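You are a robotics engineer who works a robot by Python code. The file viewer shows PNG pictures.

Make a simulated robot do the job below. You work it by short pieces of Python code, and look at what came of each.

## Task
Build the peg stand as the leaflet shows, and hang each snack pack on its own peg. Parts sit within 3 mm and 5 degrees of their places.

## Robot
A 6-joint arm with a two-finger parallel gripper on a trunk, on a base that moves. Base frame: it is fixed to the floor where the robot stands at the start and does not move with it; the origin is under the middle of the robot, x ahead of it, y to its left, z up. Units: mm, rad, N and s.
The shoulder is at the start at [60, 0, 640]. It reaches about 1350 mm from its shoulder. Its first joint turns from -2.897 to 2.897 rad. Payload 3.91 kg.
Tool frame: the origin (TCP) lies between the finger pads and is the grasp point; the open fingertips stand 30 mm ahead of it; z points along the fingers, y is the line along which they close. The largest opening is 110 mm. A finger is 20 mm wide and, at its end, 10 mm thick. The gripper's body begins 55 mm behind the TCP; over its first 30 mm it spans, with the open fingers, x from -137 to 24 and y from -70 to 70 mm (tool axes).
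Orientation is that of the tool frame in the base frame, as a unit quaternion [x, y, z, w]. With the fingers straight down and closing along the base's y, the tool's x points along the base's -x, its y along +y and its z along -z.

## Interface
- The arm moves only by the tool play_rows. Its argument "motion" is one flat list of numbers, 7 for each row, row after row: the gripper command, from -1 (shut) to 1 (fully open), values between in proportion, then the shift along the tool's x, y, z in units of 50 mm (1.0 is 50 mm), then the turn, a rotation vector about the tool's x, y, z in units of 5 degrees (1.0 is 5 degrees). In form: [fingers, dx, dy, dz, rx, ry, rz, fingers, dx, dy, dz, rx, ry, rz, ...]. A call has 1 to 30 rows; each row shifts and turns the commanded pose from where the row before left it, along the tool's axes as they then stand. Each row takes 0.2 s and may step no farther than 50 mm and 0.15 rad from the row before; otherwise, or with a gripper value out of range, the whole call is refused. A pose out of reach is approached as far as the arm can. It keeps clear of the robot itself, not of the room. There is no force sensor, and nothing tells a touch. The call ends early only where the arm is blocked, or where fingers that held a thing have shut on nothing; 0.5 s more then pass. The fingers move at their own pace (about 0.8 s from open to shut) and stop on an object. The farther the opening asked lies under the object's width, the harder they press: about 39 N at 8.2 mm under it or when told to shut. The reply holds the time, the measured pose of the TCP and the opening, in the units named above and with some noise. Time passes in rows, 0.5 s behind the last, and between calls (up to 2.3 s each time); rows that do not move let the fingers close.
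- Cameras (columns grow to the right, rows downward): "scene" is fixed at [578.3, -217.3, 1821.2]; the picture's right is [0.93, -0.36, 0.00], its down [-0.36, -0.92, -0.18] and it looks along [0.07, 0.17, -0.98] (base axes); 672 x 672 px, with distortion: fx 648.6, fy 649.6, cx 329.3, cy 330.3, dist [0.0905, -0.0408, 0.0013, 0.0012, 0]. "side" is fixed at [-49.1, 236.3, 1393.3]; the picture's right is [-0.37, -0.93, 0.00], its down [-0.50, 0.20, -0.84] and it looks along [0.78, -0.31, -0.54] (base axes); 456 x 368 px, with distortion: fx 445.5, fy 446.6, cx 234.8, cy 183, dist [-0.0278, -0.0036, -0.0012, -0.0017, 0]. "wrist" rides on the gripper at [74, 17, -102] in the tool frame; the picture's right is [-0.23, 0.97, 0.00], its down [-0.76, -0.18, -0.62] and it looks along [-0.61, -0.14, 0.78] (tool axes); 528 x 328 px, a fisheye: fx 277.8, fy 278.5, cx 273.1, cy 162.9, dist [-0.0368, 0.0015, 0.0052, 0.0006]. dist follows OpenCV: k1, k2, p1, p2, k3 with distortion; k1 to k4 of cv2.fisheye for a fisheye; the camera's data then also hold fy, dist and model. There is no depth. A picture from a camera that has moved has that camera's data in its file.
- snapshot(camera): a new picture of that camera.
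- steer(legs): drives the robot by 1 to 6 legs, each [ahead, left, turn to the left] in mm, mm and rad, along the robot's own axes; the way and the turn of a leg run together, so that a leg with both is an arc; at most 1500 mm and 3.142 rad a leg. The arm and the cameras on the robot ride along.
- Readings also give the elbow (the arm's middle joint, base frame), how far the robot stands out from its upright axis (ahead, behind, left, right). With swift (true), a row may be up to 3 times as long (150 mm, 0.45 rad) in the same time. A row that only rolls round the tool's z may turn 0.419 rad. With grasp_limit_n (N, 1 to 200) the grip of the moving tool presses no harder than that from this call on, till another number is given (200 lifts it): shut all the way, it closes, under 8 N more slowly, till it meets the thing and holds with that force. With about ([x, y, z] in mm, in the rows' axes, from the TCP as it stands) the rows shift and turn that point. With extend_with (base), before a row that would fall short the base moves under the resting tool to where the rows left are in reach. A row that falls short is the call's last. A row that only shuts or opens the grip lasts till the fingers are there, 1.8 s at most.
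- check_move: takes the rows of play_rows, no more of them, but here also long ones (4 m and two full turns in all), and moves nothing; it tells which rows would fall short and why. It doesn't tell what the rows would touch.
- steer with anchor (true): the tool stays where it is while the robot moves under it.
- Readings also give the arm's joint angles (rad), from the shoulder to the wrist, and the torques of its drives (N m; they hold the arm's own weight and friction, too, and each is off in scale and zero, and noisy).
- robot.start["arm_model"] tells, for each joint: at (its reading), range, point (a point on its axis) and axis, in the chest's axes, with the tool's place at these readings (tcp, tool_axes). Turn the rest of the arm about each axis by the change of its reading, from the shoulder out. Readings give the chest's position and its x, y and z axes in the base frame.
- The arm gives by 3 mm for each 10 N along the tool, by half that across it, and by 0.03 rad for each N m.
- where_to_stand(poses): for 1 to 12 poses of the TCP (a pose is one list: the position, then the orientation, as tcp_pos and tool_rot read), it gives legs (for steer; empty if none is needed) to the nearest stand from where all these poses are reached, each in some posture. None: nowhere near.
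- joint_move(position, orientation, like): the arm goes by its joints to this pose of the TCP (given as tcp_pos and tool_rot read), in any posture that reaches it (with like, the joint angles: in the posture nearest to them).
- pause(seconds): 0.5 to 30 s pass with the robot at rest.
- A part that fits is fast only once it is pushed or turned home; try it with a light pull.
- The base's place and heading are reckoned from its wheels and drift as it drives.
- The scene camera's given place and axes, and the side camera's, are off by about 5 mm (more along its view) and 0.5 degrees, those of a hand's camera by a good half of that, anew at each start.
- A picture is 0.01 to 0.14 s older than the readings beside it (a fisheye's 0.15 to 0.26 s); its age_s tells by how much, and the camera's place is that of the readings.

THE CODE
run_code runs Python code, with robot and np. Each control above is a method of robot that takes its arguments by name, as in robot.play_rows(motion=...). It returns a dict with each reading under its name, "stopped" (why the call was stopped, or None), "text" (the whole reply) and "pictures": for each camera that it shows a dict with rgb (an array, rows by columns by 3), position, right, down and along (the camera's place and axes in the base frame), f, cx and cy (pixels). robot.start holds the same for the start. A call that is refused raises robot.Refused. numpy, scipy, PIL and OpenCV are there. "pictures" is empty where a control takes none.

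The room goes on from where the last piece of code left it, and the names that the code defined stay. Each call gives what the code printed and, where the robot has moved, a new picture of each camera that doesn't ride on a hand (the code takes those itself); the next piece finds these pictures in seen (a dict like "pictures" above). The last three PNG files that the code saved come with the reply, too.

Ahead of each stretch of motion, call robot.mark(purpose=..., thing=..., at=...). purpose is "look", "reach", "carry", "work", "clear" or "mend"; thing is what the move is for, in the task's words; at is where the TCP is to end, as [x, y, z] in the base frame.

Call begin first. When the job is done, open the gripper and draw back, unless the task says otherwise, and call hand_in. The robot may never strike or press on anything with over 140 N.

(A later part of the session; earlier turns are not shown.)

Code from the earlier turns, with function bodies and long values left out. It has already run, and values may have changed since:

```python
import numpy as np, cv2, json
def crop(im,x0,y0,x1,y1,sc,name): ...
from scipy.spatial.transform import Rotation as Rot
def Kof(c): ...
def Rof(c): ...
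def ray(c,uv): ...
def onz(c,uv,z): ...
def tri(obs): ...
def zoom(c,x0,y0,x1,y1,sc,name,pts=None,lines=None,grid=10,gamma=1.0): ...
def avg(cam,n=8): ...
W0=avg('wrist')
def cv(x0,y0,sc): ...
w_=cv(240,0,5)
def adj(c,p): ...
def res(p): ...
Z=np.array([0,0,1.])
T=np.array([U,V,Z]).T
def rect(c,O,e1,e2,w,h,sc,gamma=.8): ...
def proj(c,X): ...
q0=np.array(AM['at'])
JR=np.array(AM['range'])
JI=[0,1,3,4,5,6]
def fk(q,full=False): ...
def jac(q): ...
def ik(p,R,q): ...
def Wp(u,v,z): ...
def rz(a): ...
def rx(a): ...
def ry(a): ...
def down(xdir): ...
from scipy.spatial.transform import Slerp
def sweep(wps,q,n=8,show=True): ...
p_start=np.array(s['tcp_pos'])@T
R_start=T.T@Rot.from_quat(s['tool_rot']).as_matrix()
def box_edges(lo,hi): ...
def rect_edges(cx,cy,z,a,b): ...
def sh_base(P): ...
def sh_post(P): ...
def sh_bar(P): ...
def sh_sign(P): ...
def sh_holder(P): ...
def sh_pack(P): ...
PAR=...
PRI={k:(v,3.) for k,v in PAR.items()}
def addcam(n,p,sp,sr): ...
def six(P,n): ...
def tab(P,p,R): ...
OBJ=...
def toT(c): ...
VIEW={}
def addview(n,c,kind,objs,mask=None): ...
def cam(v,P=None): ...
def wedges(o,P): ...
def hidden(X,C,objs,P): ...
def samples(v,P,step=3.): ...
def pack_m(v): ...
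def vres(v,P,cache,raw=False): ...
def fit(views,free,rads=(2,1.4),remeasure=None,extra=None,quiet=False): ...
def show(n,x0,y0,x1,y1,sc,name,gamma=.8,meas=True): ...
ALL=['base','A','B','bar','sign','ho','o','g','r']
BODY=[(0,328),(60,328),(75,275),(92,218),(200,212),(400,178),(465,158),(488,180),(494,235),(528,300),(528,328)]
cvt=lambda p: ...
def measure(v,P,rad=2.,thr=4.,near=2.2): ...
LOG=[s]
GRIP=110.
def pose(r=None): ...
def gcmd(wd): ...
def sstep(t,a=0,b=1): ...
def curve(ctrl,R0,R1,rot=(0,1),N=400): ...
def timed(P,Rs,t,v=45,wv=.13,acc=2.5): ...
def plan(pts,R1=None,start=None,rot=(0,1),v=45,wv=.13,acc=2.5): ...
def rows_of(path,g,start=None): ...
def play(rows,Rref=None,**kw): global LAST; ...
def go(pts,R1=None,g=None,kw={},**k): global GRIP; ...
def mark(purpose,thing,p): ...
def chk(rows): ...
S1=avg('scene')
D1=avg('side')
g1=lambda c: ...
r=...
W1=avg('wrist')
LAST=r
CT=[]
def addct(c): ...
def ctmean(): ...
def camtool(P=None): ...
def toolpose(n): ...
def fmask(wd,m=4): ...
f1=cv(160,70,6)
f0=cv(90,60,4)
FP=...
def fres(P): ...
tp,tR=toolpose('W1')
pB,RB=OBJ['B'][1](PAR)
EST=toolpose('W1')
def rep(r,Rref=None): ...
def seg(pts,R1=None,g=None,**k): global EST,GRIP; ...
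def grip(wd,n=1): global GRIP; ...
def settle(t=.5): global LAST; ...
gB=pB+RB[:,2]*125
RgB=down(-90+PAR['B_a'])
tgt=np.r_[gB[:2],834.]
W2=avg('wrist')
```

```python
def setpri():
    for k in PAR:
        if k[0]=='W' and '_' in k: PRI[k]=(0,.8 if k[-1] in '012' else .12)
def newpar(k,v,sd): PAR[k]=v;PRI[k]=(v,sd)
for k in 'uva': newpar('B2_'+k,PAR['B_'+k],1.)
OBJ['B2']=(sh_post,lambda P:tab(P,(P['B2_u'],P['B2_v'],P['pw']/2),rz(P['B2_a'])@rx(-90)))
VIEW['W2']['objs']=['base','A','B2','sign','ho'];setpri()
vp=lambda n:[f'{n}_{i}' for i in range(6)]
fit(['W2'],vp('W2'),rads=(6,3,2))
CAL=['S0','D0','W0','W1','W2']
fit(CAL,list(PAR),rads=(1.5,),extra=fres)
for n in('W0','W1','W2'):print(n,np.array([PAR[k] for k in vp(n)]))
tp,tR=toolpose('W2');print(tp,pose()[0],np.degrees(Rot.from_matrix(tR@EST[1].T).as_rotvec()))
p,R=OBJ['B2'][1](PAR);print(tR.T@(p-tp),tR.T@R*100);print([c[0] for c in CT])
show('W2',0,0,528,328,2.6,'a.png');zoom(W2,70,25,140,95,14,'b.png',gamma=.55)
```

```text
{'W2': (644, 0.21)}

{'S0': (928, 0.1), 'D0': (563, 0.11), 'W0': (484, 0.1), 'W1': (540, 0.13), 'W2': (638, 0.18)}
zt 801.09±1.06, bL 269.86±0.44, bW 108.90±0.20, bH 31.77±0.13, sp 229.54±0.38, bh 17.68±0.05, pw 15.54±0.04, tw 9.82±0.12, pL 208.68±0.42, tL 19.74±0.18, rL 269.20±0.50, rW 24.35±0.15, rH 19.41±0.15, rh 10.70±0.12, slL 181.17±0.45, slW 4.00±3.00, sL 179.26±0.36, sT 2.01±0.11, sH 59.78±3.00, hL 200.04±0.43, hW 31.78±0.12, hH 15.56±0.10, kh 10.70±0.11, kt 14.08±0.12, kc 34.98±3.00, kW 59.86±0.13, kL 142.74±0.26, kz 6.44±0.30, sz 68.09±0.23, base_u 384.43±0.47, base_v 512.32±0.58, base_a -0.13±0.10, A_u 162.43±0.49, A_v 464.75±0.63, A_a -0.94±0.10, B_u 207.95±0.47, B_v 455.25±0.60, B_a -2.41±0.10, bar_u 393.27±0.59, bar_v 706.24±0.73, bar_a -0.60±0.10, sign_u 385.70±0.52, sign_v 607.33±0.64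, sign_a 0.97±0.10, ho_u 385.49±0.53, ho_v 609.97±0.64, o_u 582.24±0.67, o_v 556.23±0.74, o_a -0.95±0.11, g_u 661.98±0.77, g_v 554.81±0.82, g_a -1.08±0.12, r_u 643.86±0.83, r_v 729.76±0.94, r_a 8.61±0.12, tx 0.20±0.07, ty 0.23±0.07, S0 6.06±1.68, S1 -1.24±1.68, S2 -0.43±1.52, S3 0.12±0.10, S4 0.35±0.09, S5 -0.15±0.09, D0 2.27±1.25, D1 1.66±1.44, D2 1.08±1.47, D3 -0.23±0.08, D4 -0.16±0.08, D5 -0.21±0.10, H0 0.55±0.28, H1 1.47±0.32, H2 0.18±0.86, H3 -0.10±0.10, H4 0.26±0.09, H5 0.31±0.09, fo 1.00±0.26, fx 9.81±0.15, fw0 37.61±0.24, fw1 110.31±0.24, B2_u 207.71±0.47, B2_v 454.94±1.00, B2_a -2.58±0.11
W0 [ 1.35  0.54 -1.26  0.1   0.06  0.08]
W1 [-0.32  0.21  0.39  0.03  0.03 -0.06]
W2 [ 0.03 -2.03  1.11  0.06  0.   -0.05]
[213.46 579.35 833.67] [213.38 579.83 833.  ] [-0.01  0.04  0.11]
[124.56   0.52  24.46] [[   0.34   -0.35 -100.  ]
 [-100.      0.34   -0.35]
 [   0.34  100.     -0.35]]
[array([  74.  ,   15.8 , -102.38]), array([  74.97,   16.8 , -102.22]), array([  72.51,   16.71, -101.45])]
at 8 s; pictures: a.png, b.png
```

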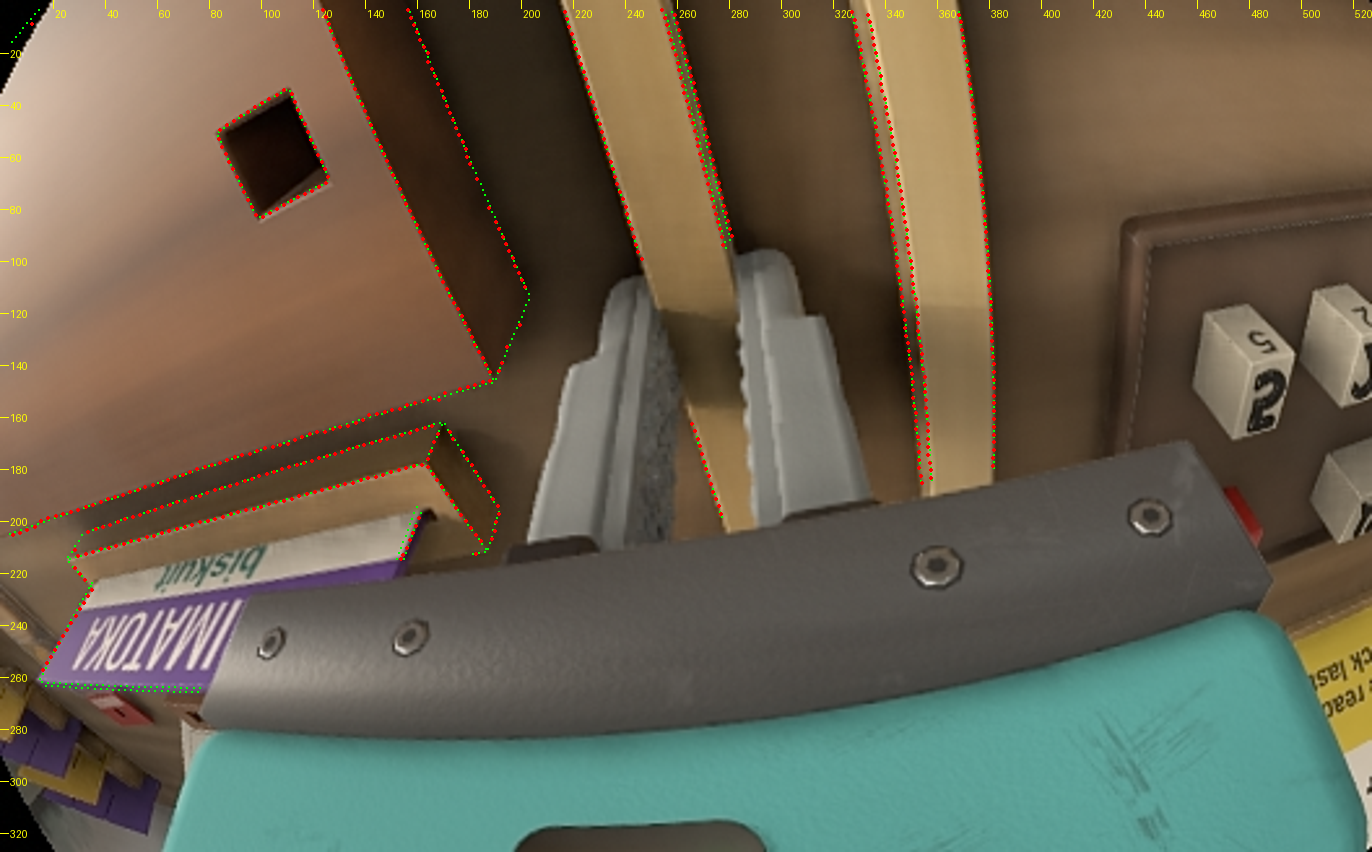

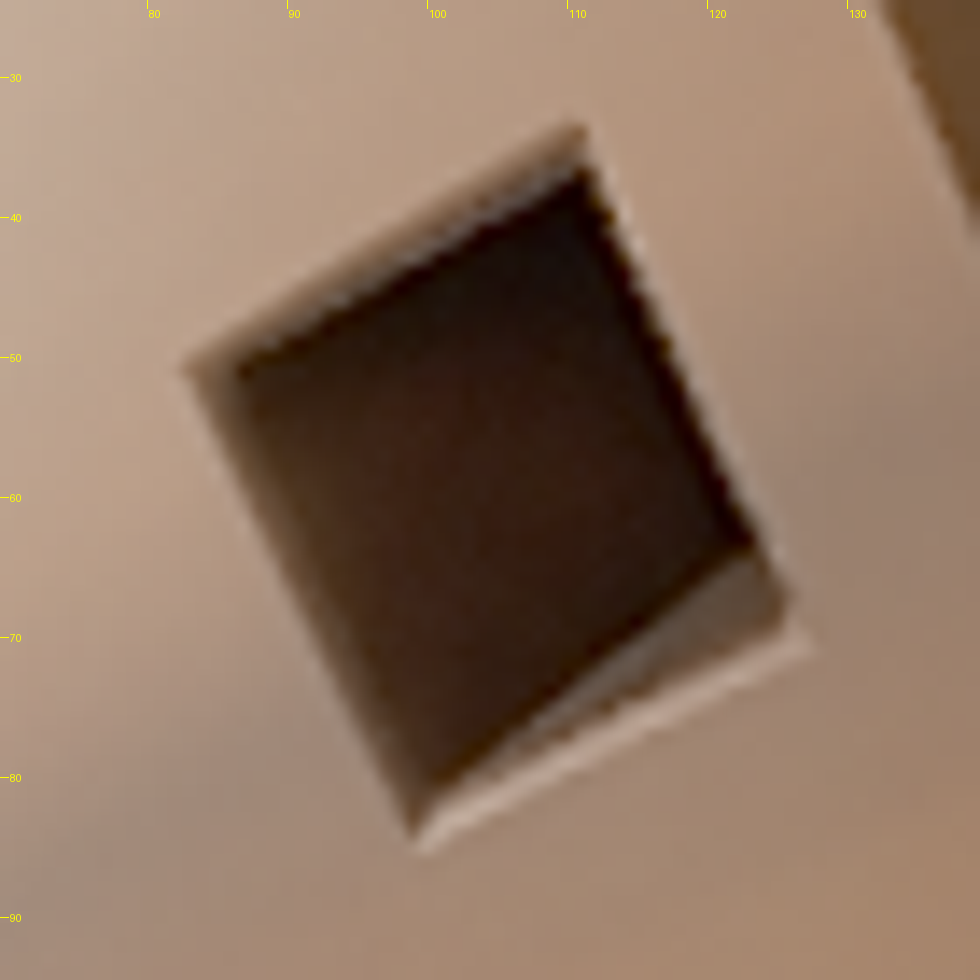

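```python
def boxpts(lo,hi,st=12):
    ax=[np.linspace(lo[i],hi[i],max(2,int((hi[i]-lo[i])/st)+2)) for i in range(3)]
    G=np.array(np.meshgrid(*ax,indexing='ij')).reshape(3,-1).T
    return G[(np.isclose(G,lo)|np.isclose(G,hi)).any(1)]
def gboxes(wd):
    h=wd/2
    return {'f+':((-10,h,3),(10,h+10,30)),'f-':((-10,-h-10,3),(10,-h,30)),'F+':((-11,h,-55),(11,h+17,3)),'F-':((-11,-h-17,-55),(11,-h,3)),
     'body':((-24,-max(62,h+17),-105),(24,max(62,h+17),-55)),'neck':((-36,-36,-160),(36,36,-105)),'cop':((-140,-20,-150),(-70,65,-70)),'cam':((55,-8,-130),(98,42,-88))}
def sdbox(X,p,R,lo,hi):
    x=(X-p)@R;c=(np.array(lo)+hi)/2;d=np.abs(x-c)-(np.array(hi)-lo)/2
    return np.linalg.norm(np.maximum(d,0),axis=1)+np.minimum(d.max(1),0)
def world(objs):
    Wd={'table':(np.zeros(3),np.eye(3),(-600,410,770),(1500,900,801)),'leaflet':(np.array([149,737,801.]),rz(-.7)@rx(-30),(0,0,0),(423,10,302)),
        'basket':(np.zeros(3),np.eye(3),(735,448,801),(985,645,859)),'divid':(np.zeros(3),np.eye(3),(760,670,801),(985,860,865)),'tray':(np.zeros(3),np.eye(3),(-170,570,801),(125,725,830))}
    for o in objs:
        p,R=OBJ[o][1](PAR);B=OBJ[o][0](PAR)[1] or [((-30,-129,-7),(30,14,7))]
        for i,(lo,hi) in enumerate(B):Wd[o+str(i)]=(p,R,lo,hi)
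        if OBJ[o][0] is sh_bar:
            for i in(-1,0,1):Wd[f'peg{i}']=(p,R,(70*i-2,-62,0),(70*i+2,-12,14))
    return Wd
def armpts(q):
    p,R,fr=fk(q,True);wr=fr[5][0]@T;ax=fr[4][1]@T;a5=fr[5][1]@T;d=np.linspace(0,520,53)
    return wr,a5,wr-d[:,None]*ax,np.interp(d,[0,250,370,520],[52,55,72,80])
def clear(path,objs,wd,held=None,q=None,lim=30):
    Wd=world(objs);best={};q=np.array(LAST['joint angles']) if q is None else q;mg=9;st=0
    G={k:boxpts(*b,st=6) for k,b in gboxes(wd).items()}
    if held is not None:G['held']=held
    dp=[path[0]]
    for a,b in zip(path[:-1],path[1:]):
        sl=Slerp([0,1],Rot.from_matrix([a[1],b[1]]));dp+=[(a[0]*(1-f)+b[0]*f,sl(f).as_matrix(),a[2]*(1-f)+b[2]*f) for f in(1/3,2/3,1)]
    for i,(p,R,t) in enumerate(dp):
        qn=ik(T@p,T@R,q);st=max(st,np.abs(qn-q).max()*3 if i else 0);q=qn;mg=min(mg,np.min(np.minimum(q-JR[:,0],JR[:,1]-q)[JI]))
        wr,a5,F,rad=armpts(q);e=np.cross(a5,R[:,2]);th=np.linspace(0,6.28,36)[:,None]
        parts={k:(X@R.T+p,0) for k,X in G.items()};parts['fore']=(F,rad);parts['wrist']=(np.vstack([wr+h*a5+44*(np.cos(th)*e+np.sin(th)*R[:,2]) for h in np.linspace(-50,50,11)]),0)
        for k,(X,r_) in parts.items():
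            for o,b in Wd.items():
                d=(sdbox(X,*b)-r_).min()
                if d<best.get((k,o),(lim,))[0]:best[k,o]=(round(float(d),1),round(float(t),2))
    print('rows',len(path),'margin %.2f step %.2f'%(mg,st),q,sorted([(v,k) for k,v in best.items()])[:14]);return q
def drawrobot(n,p,R,wd,q,name,box,sc):
    c=cam(n);L=[proj(c,np.array(e)@R.T+p) for b in gboxes(wd).values() for e in box_edges(*b)]
    wr,a5,F,rad=armpts(q);e=np.cross(a5,R[:,2]);th=np.linspace(0,6.28,36)[:,None]
    L+=[proj(c,wr+h*a5+44*(np.cos(th)*e+np.sin(th)*R[:,2])) for h in(-50,50)]
    nn=np.cross(F[1]-F[0],F[0]-c['position']);nn/=np.linalg.norm(nn);L+=[proj(c,F+sg*rad[:,None]*nn) for sg in(-1,1)]
    zoom(c,*box,sc,name,lines=L,gamma=.7,grid=20)
addview('S1',S1,'S',ALL);addview('D1',D1,'D',ALL)
p,R=toolpose('W1');q=ik(T@p,T@R,LAST['joint angles'])
drawrobot('S1',p,R,38,q,'a.png',(0,60,330,310),4);drawrobot('D1',p,R,38,q,'b.png',(30,60,400,290),3.8)
drawrobot('S0',p_start,R_start,110,ik(T@p_start,T@R_start,q0),'c.png',(100,320,500,580),3.4)
```

```text
at 8 s; pictures: a.png, b.png, c.png
```

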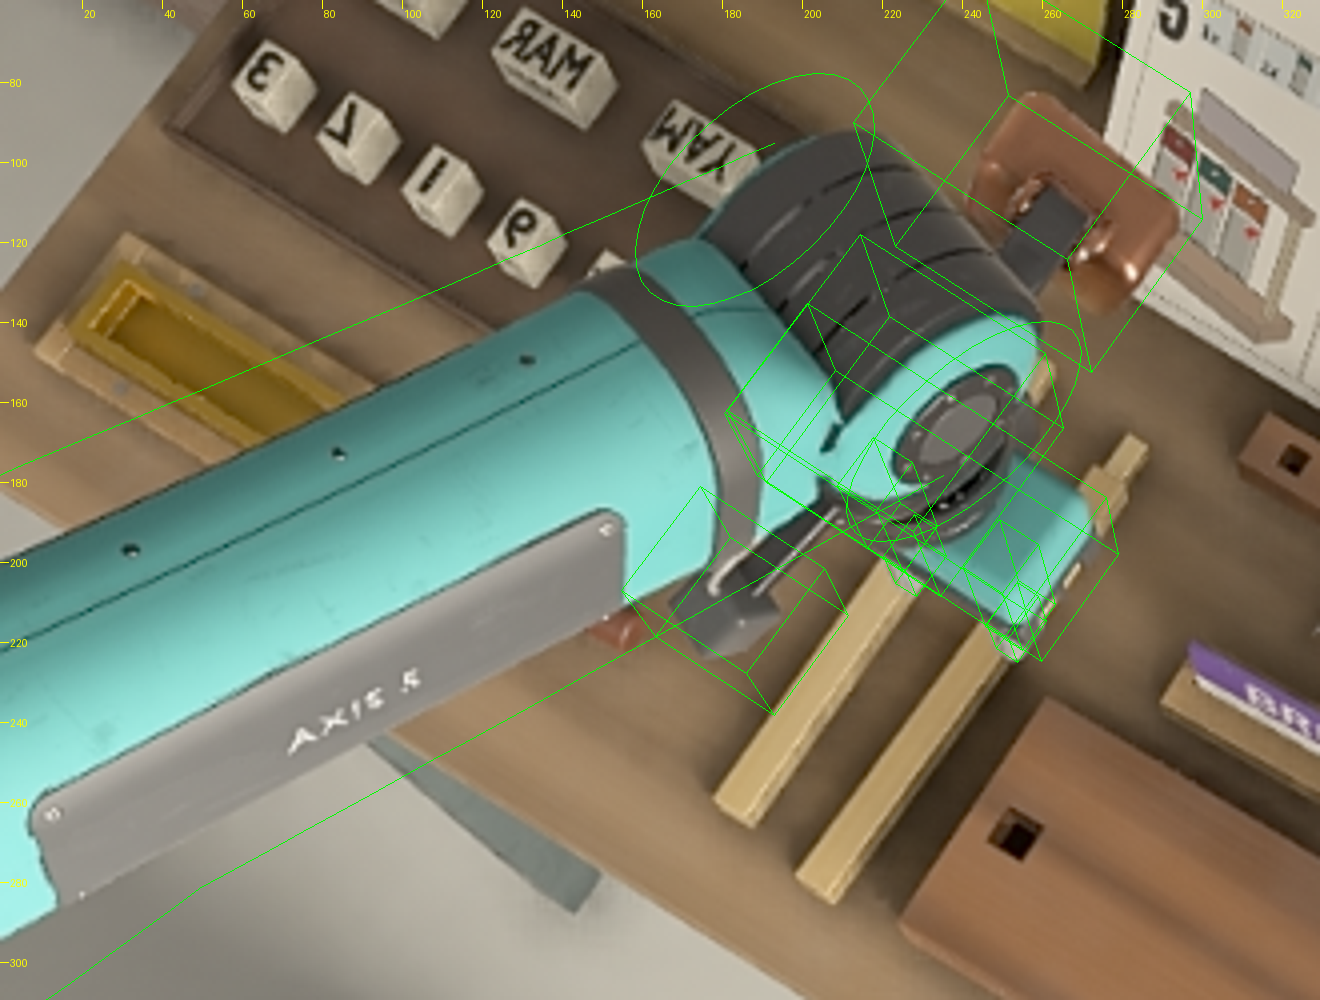

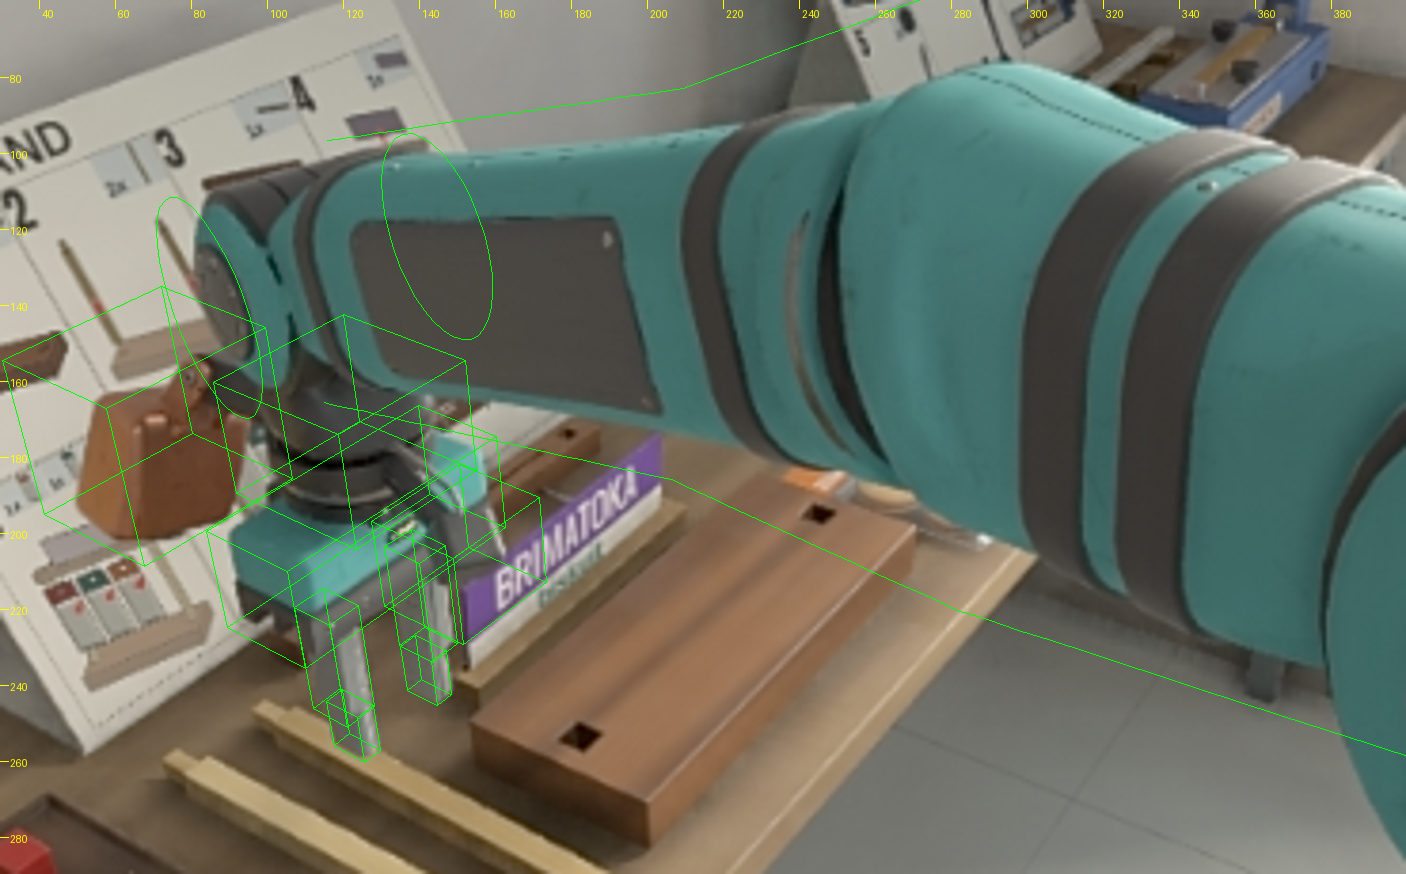

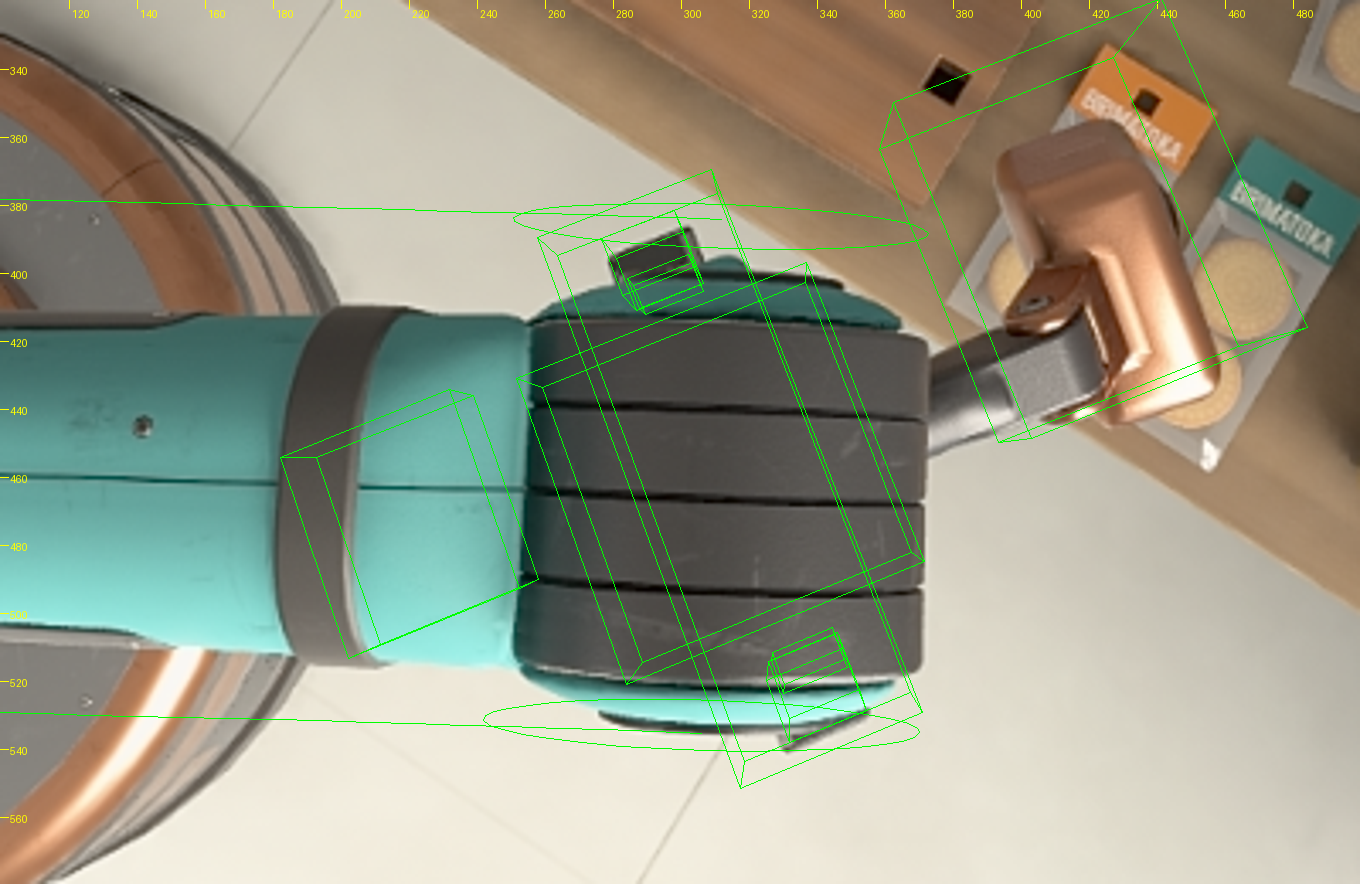

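```python
def inhand(o,n):
    tp,tR=toolpose(n);p,R=OBJ[o][1](PAR);return tR.T@(p-tp),tR.T@R
def tool_for(po,Ro,ih):
    R=Ro@ih[1].T;return np.array(po)-R@ih[0],R
def heldpts(o,ih):
    B=OBJ[o][0](PAR)[1] or [((-30,-129,-7),(30,-21,7)),((-30,-21,-.7),(30,14,.7))]
    if OBJ[o][0] is sh_bar:B=B+[((70*i-2,-62,0),(70*i+2,-12,14)) for i in(-1,0,1)]
    return np.vstack([boxpts(*b,st=6) for b in B])@ih[1].T+ih[0]
def hole(sg,o='base'):
    p,R=OBJ[o][1](PAR);return p+R@[sg*PAR['sp']/2,0,PAR['bH']],R
IH=inhand('B2','W2');EST=toolpose('W2')
hp,hRot=hole(1);tp,tR=tool_for(hp+[0,0,6],hRot,IH);print(hp,tp)
pts=[EST[0]+[0,0,110],np.array([330,530,1010]),tp+[0,0,55],tp]
path=plan(pts,tR,start=EST,rot=(.08,.92),wv=.11)
clear(path,['base','A','bar','sign','ho','o','g','r'],15,heldpts('B2',IH));chk(rows_of(path,0,EST))
```

```text
[499.32 511.95 832.27] [499.77 487.49 962.83]
rows 19 margin 0.39 step 0.19 [ 0.46 -0.01  0.    2.18  1.85  1.18 -2.23] [((6.0, 1.0), ('held', 'base0')), ((13.6, 0.03), ('held', 'table')), ((15.8, 0.03), ('F-', 'base0')), ((15.8, 0.03), ('f+', 'table')), ((15.8, 0.03), ('f-', 'table')), ((17.1, 0.08), ('f-', 'base0')), ((23.8, 0.03), ('f+', 'A0'))]
19 every row is in reach
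at 8 s; pictures: scene, side
```

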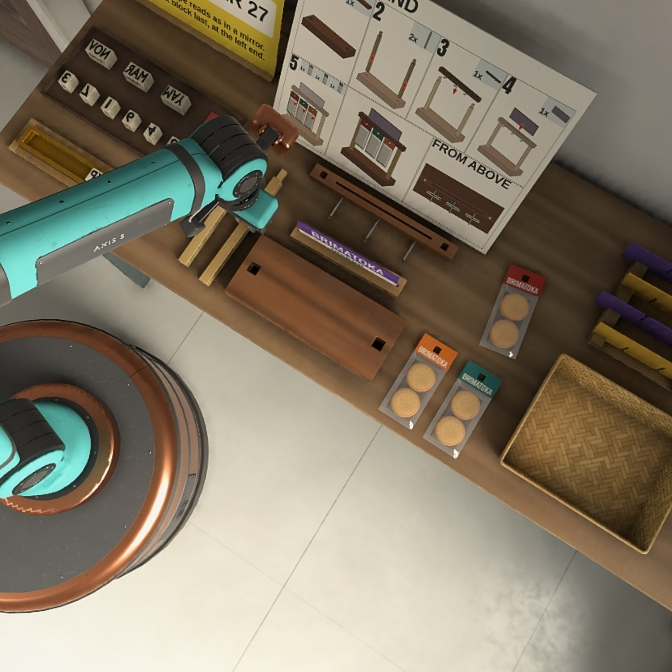

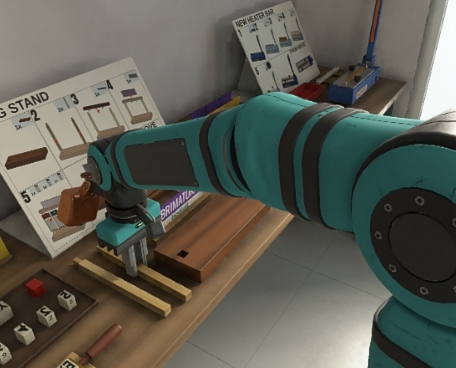

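```python
mark('carry','post',tp)
play(seg(pts,tR,rot=(.08,.92),wv=.11));settle()
def freeobj(name,shape,p,R,sp=2.,sr=1.):
    for i in range(6):newpar(f'{name}.{i}',0.,sp if i<3 else sr)
    p=np.array(p,float);R=np.array(R)
    OBJ[name]=(shape,lambda P:(lambda x:(p+x[:3],Rot.from_rotvec(x[3:]).as_matrix()@R))(six(P,name+'.')))
    return [f'{name}.{i}' for i in range(6)]
def look(i,objs,wd=None):
    Wc=avg('wrist');addct(Wc)
    addview(f'S{i}',avg('scene'),'S',objs);addview(f'D{i}',avg('side'),'D',objs);addview(f'W{i}',Wc,'W',objs,[BODY]+fmask(LAST['gripper_width']));setpri()
fp=freeobj('P3',sh_post,EST[0]+EST[1]@IH[0],EST[1]@IH[1])
look(3,['base','P3','bar','sign','ho'])
show('S3',330,280,430,400,9,'a.png');show('D3',200,90,310,220,8,'b.png');show('W3',0,0,528,328,2.6,'c.png')
```

```text
t 13.1 p [501.06 488.14 963.3 ] p-est [1.29 0.64 0.47] dR [-0.28  0.15  0.27] w 14.6 stop None 
  q [0.457, -0.012, 0.0, 2.18, 1.847, 1.185, -2.22] tau [-0.74, -20.95, 0.82, -18.57, 1.04, 1.05, 0.22]
t 13.6 p [501.04 488.28 963.3 ] p-est [1.27 0.78 0.47] dR [-0.28  0.15  0.27] w 14.6 stop None 
  q [0.457, -0.012, 0.0, 2.18, 1.847, 1.185, -2.22] tau [1.1, -20.62, 1.46, -18.91, 1.0, 1.11, 0.17]
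at 14 s; pictures: scene, side, a.png, b.png, c.png
```

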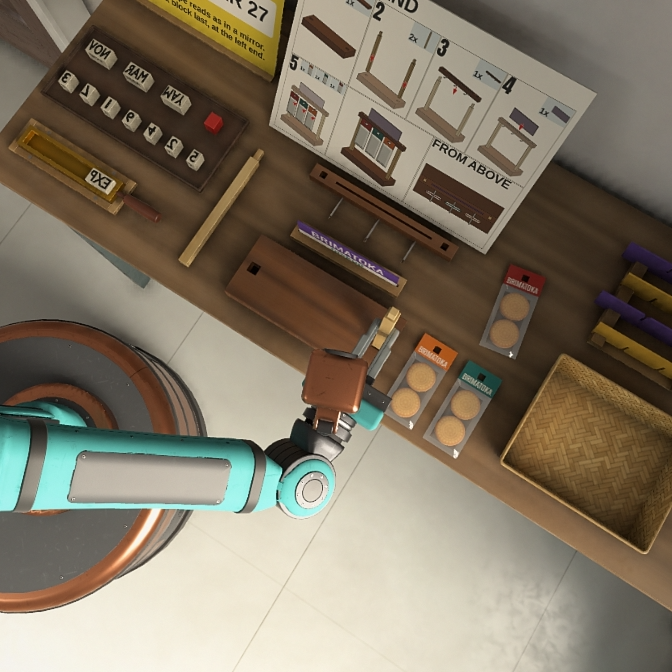

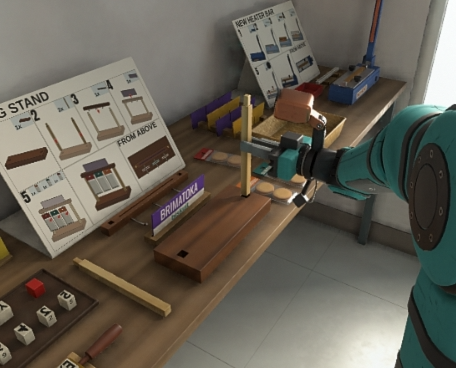

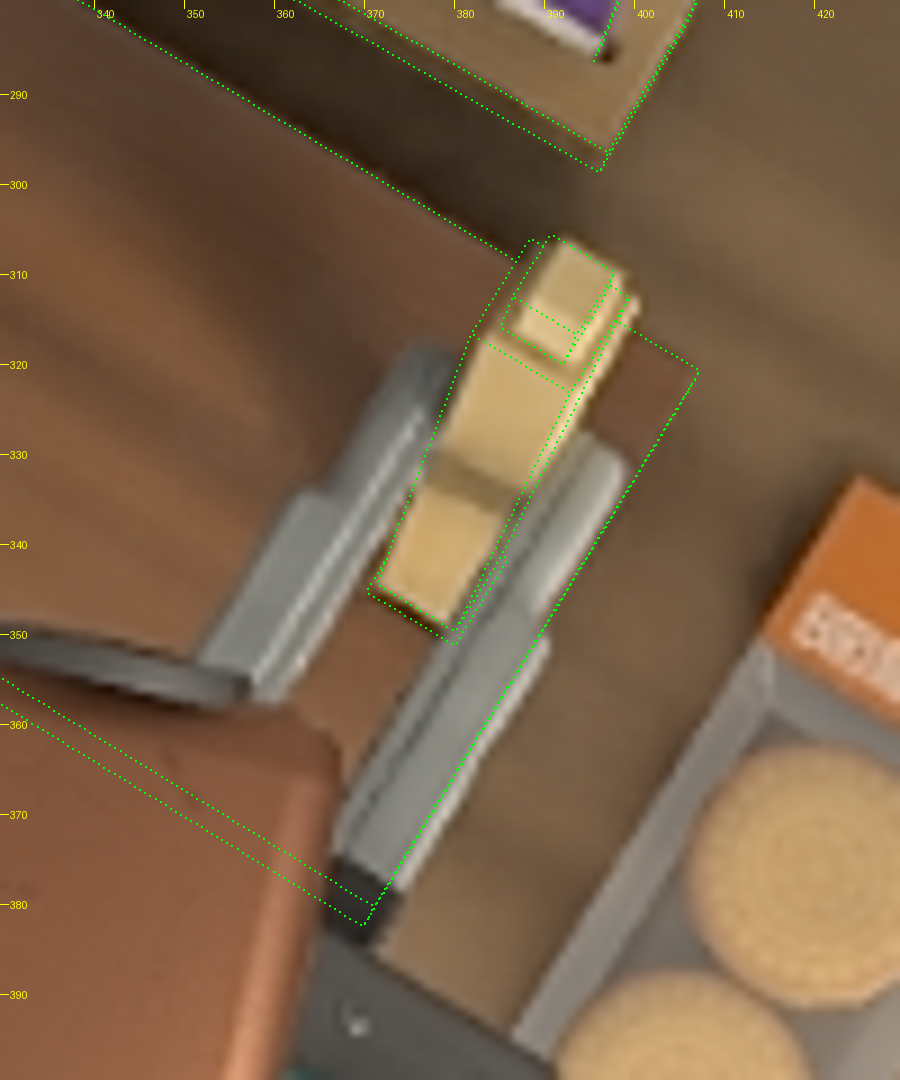

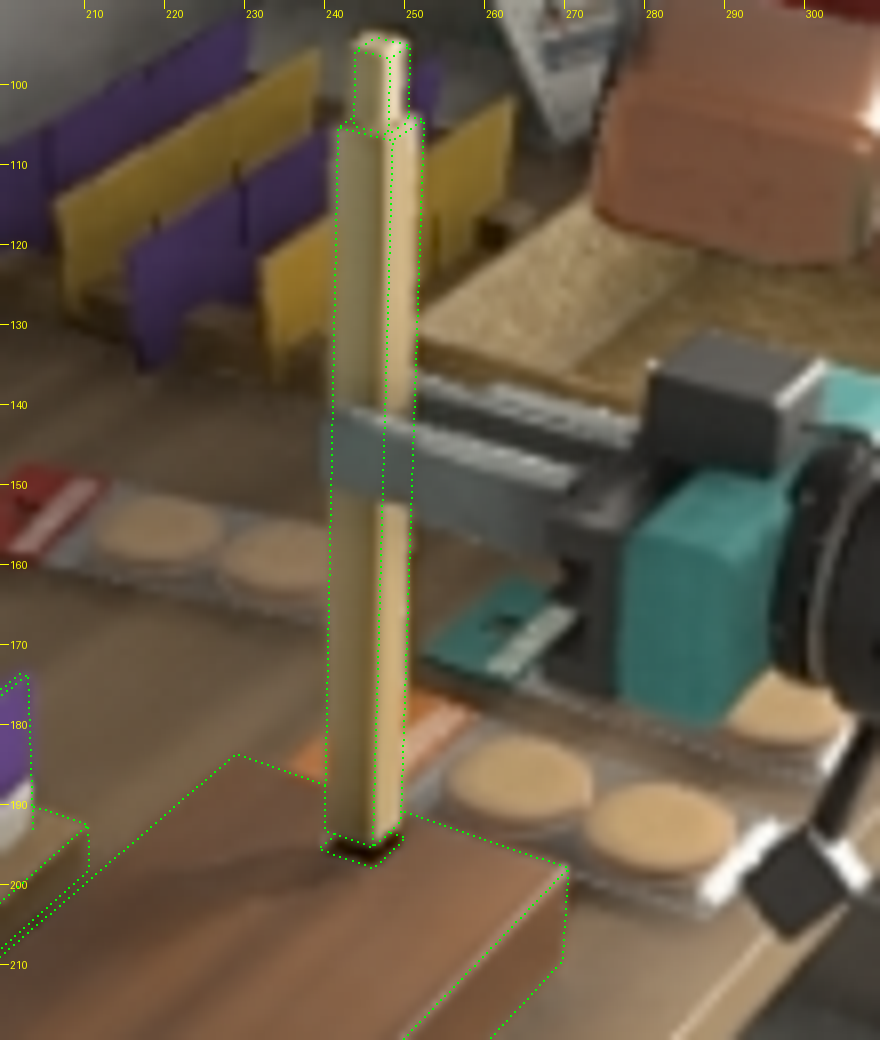

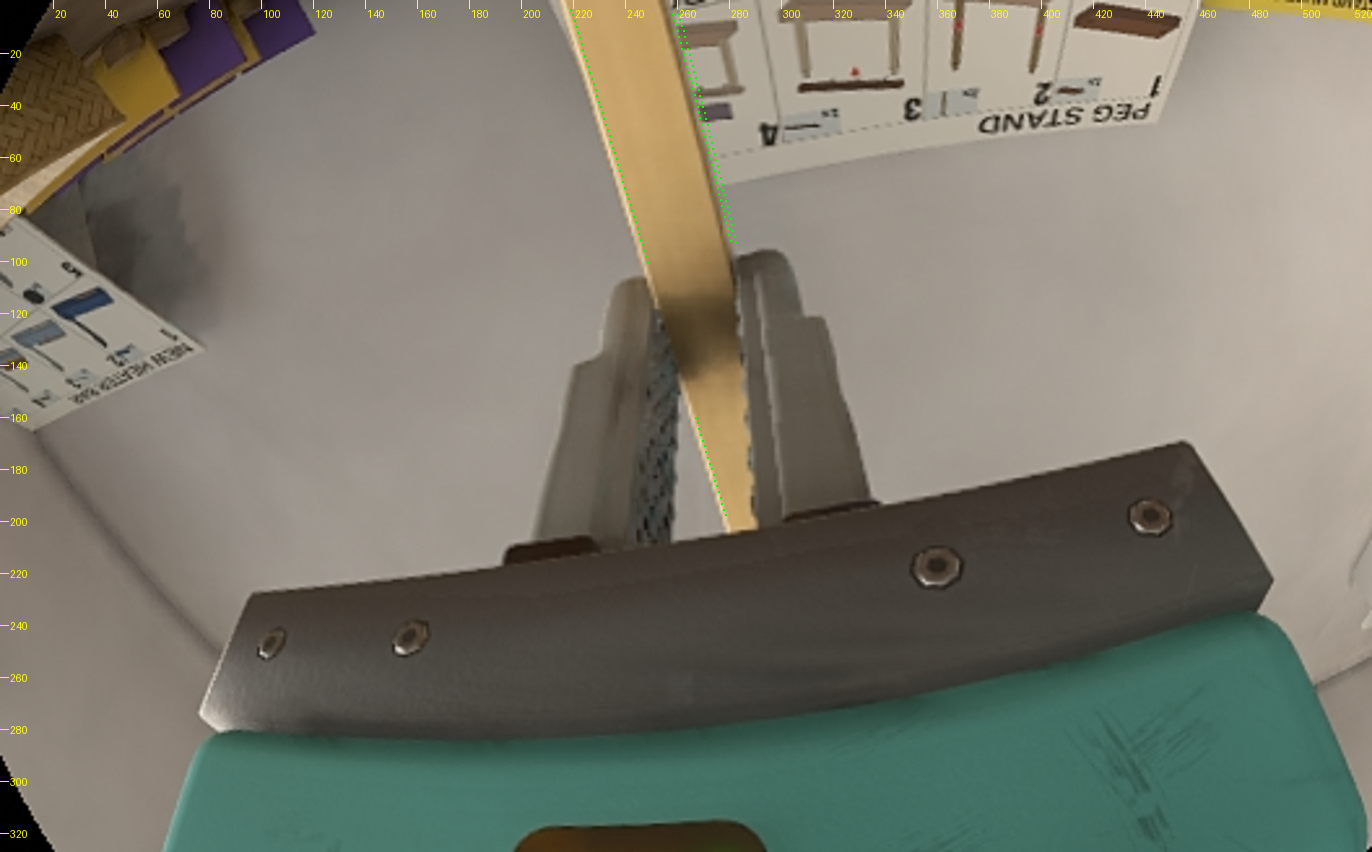

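```python
def occl(name,p,R,wd,m=1.):
    B=[(np.array(lo)-m,np.array(hi)+m) for lo,hi in gboxes(wd+2).values()]
    OBJ[name]=(lambda P:([(np.zeros(3),np.ones(3)*1e-3)],B),lambda P,p=p.copy(),R=R.copy():(p,R))
def armmask(n,q):
    c=cam(n);wr,a5,F,rad=armpts(q);out=[]
    for x,r_ in list(zip(F,rad))[::3]:
        d=x-c['position'];e1=np.cross(d,Z);e1/=np.linalg.norm(e1);e2=np.cross(d,e1);e2/=np.linalg.norm(e2);th=np.linspace(0,6.28,20)[:,None]
        X=x+(r_-4)*(np.cos(th)*e1+np.sin(th)*e2)
        if (((X-c['position'])@c['along'])/np.linalg.norm(X-c['position'],axis=1)).min()>.62: out.append(proj(c,X).astype(int).tolist())
    return out
def addocc(i):
    p,R=pose();occl(f'G{i}',p,R,LAST['gripper_width']);q=ik(T@p,T@R,LAST['joint angles'])
    for n in(f'S{i}',f'D{i}'):VIEW[n]['objs'].append(f'G{i}');VIEW[n]['mask']=armmask(n,q)
def look(i,objs):
    Wc=avg('wrist');addct(Wc)
    addview(f'S{i}',avg('scene'),'S',objs);addview(f'D{i}',avg('side'),'D',objs);addview(f'W{i}',Wc,'W',objs,[BODY]+fmask(LAST['gripper_width']));setpri();addocc(i)
addocc(3)
def rel(o,ref):
    p,R=OBJ[o][1](PAR);return ref[1].T@(p-ref[0]),np.degrees(Rot.from_matrix(ref[1].T@R).as_rotvec())
for GAM in(2.2,1.0):
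    fit(['S3','D3'],fp,rads=(2,1.4));print(rel('P3',hole(1)))
show('S3',355,295,415,360,16,'a.png');show('D3',225,160,270,210,20,'b.png');show('S0',355,320,415,360,16,'c.png')
```

```text
{'S3': (456, 0.13), 'D3': (278, 0.14)}
P3.0 0.18±0.29, P3.1 -0.16±0.26, P3.2 -6.15±0.65, P3.3 -0.69±0.09, P3.4 0.35±0.10, P3.5 0.67±0.59
(array([ 0.18, -0.17, -0.15]), array([-0.69,  0.35,  0.67]))
{'S3': (520, 0.12), 'D3': (344, 0.15)}
P3.0 0.23±0.29, P3.1 -0.07±0.25, P3.2 -6.31±0.64, P3.3 -0.67±0.09, P3.4 0.33±0.09, P3.5 -0.19±0.59
(array([ 0.23, -0.07, -0.31]), array([-0.67,  0.33, -0.2 ]))
at 14 s; pictures: a.png, b.png, c.png
```

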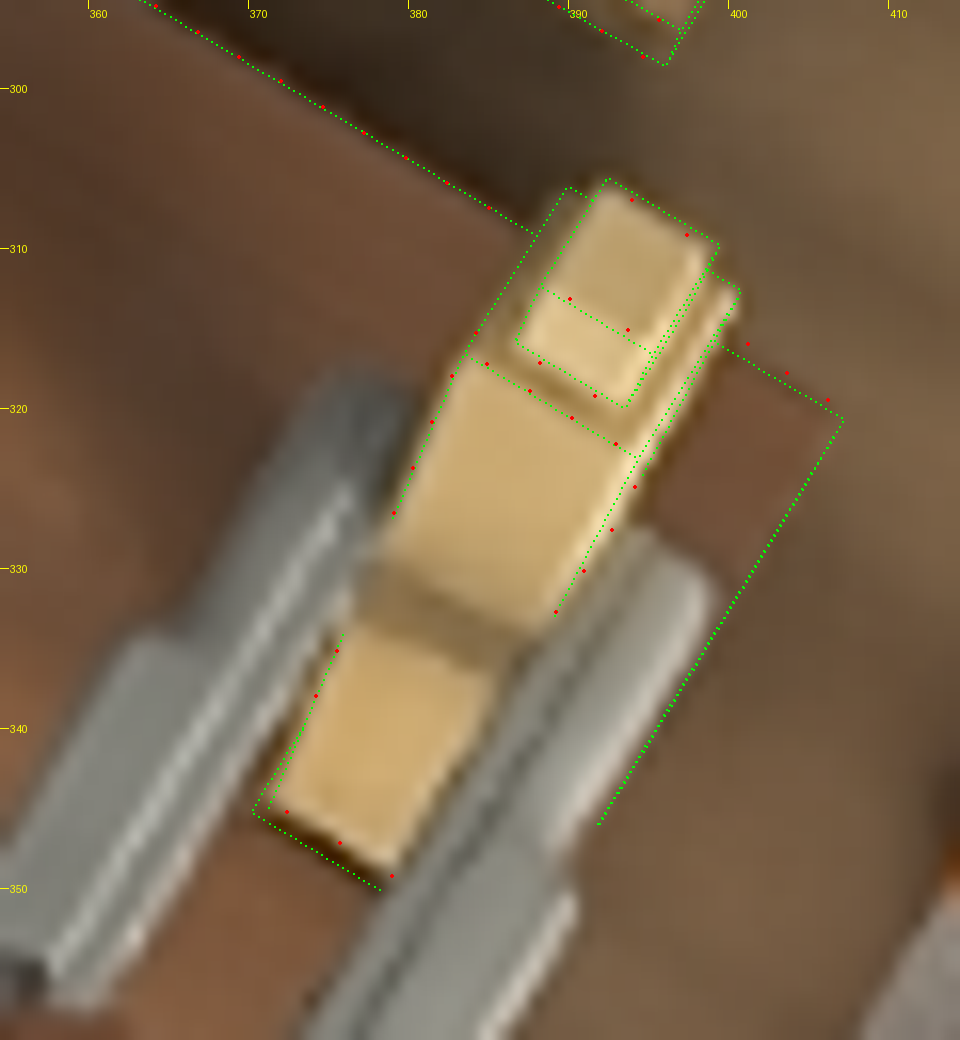

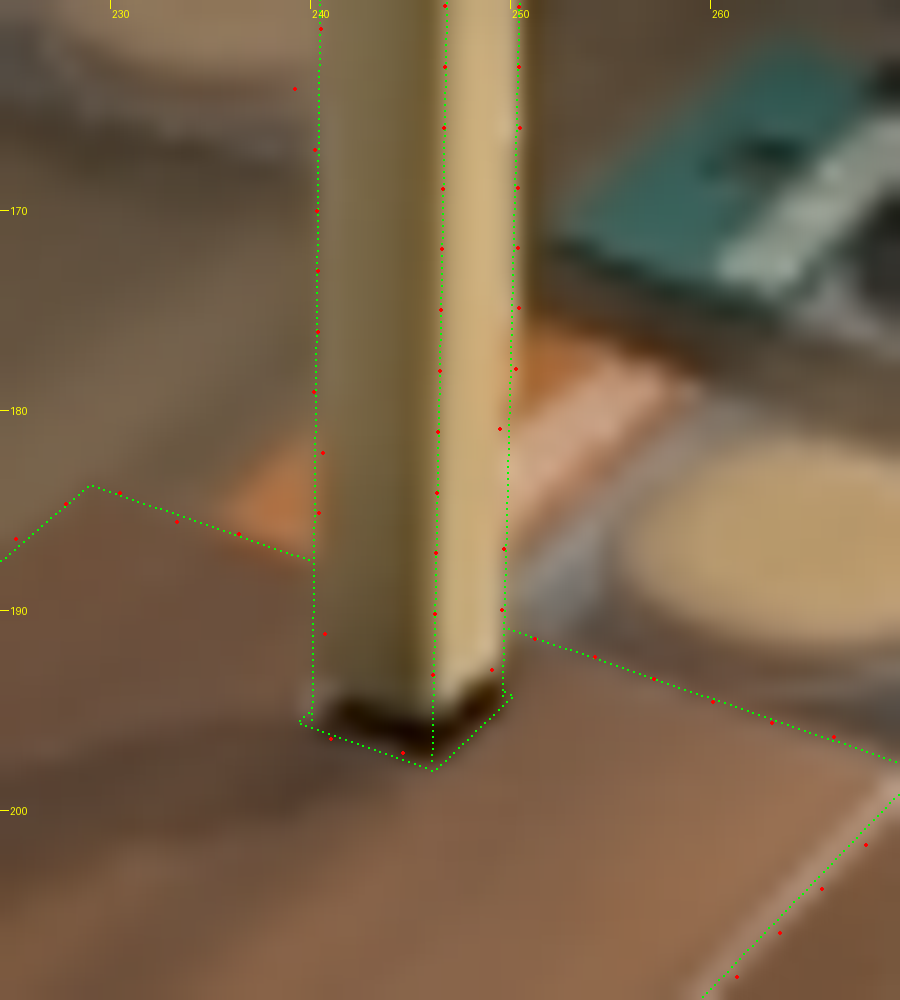

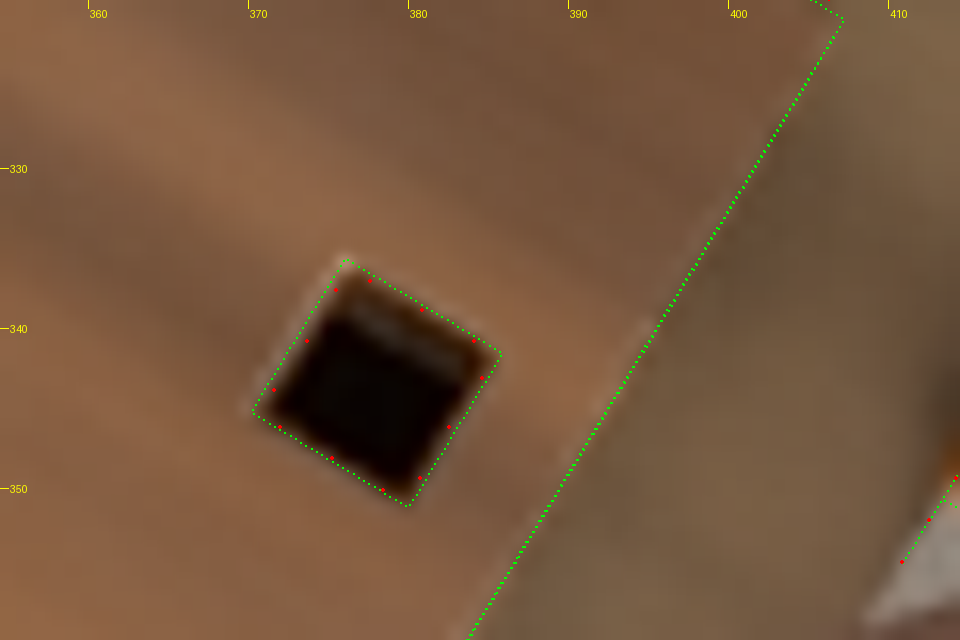

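```python
for k in fp:PAR[k]=0
PAR['P3.3']=-.4;PAR['P3.4']=.35;PRI['P3.2']=(0,.8)
for n in('S3','D3'):VIEW[n]['skip']=['base','bar','sign','ho']
for it in range(2):
    for n in('S3','D3'):measure(VIEW[n],PAR,1.,near=1.1)
    fit(['S3','D3'],fp,rads=(1,),remeasure=[]);print(rel('P3',hole(1)))
show('S3',355,295,415,360,16,'a.png');show('D3',225,160,270,210,20,'b.png');show('D3',225,85,270,130,20,'c.png')
```

```text
{'S3': (27, 0.11), 'D3': (83, 0.23)}
P3.0 0.09±0.22, P3.1 -0.04±0.13, P3.2 -0.65±0.24, P3.3 -0.46±0.04, P3.4 0.40±0.06, P3.5 -0.44±0.55
(array([ 0.07, -0.03,  5.35]), array([-0.46,  0.4 , -0.44]))
{'S3': (25, 0.13), 'D3': (82, 0.2)}
P3.0 0.08±0.25, P3.1 -0.08±0.13, P3.2 -0.53±0.23, P3.3 -0.50±0.04, P3.4 0.41±0.07, P3.5 -0.48±0.56
(array([ 0.06, -0.06,  5.47]), array([-0.49,  0.4 , -0.49]))
at 14 s; pictures: a.png, b.png, c.png
```

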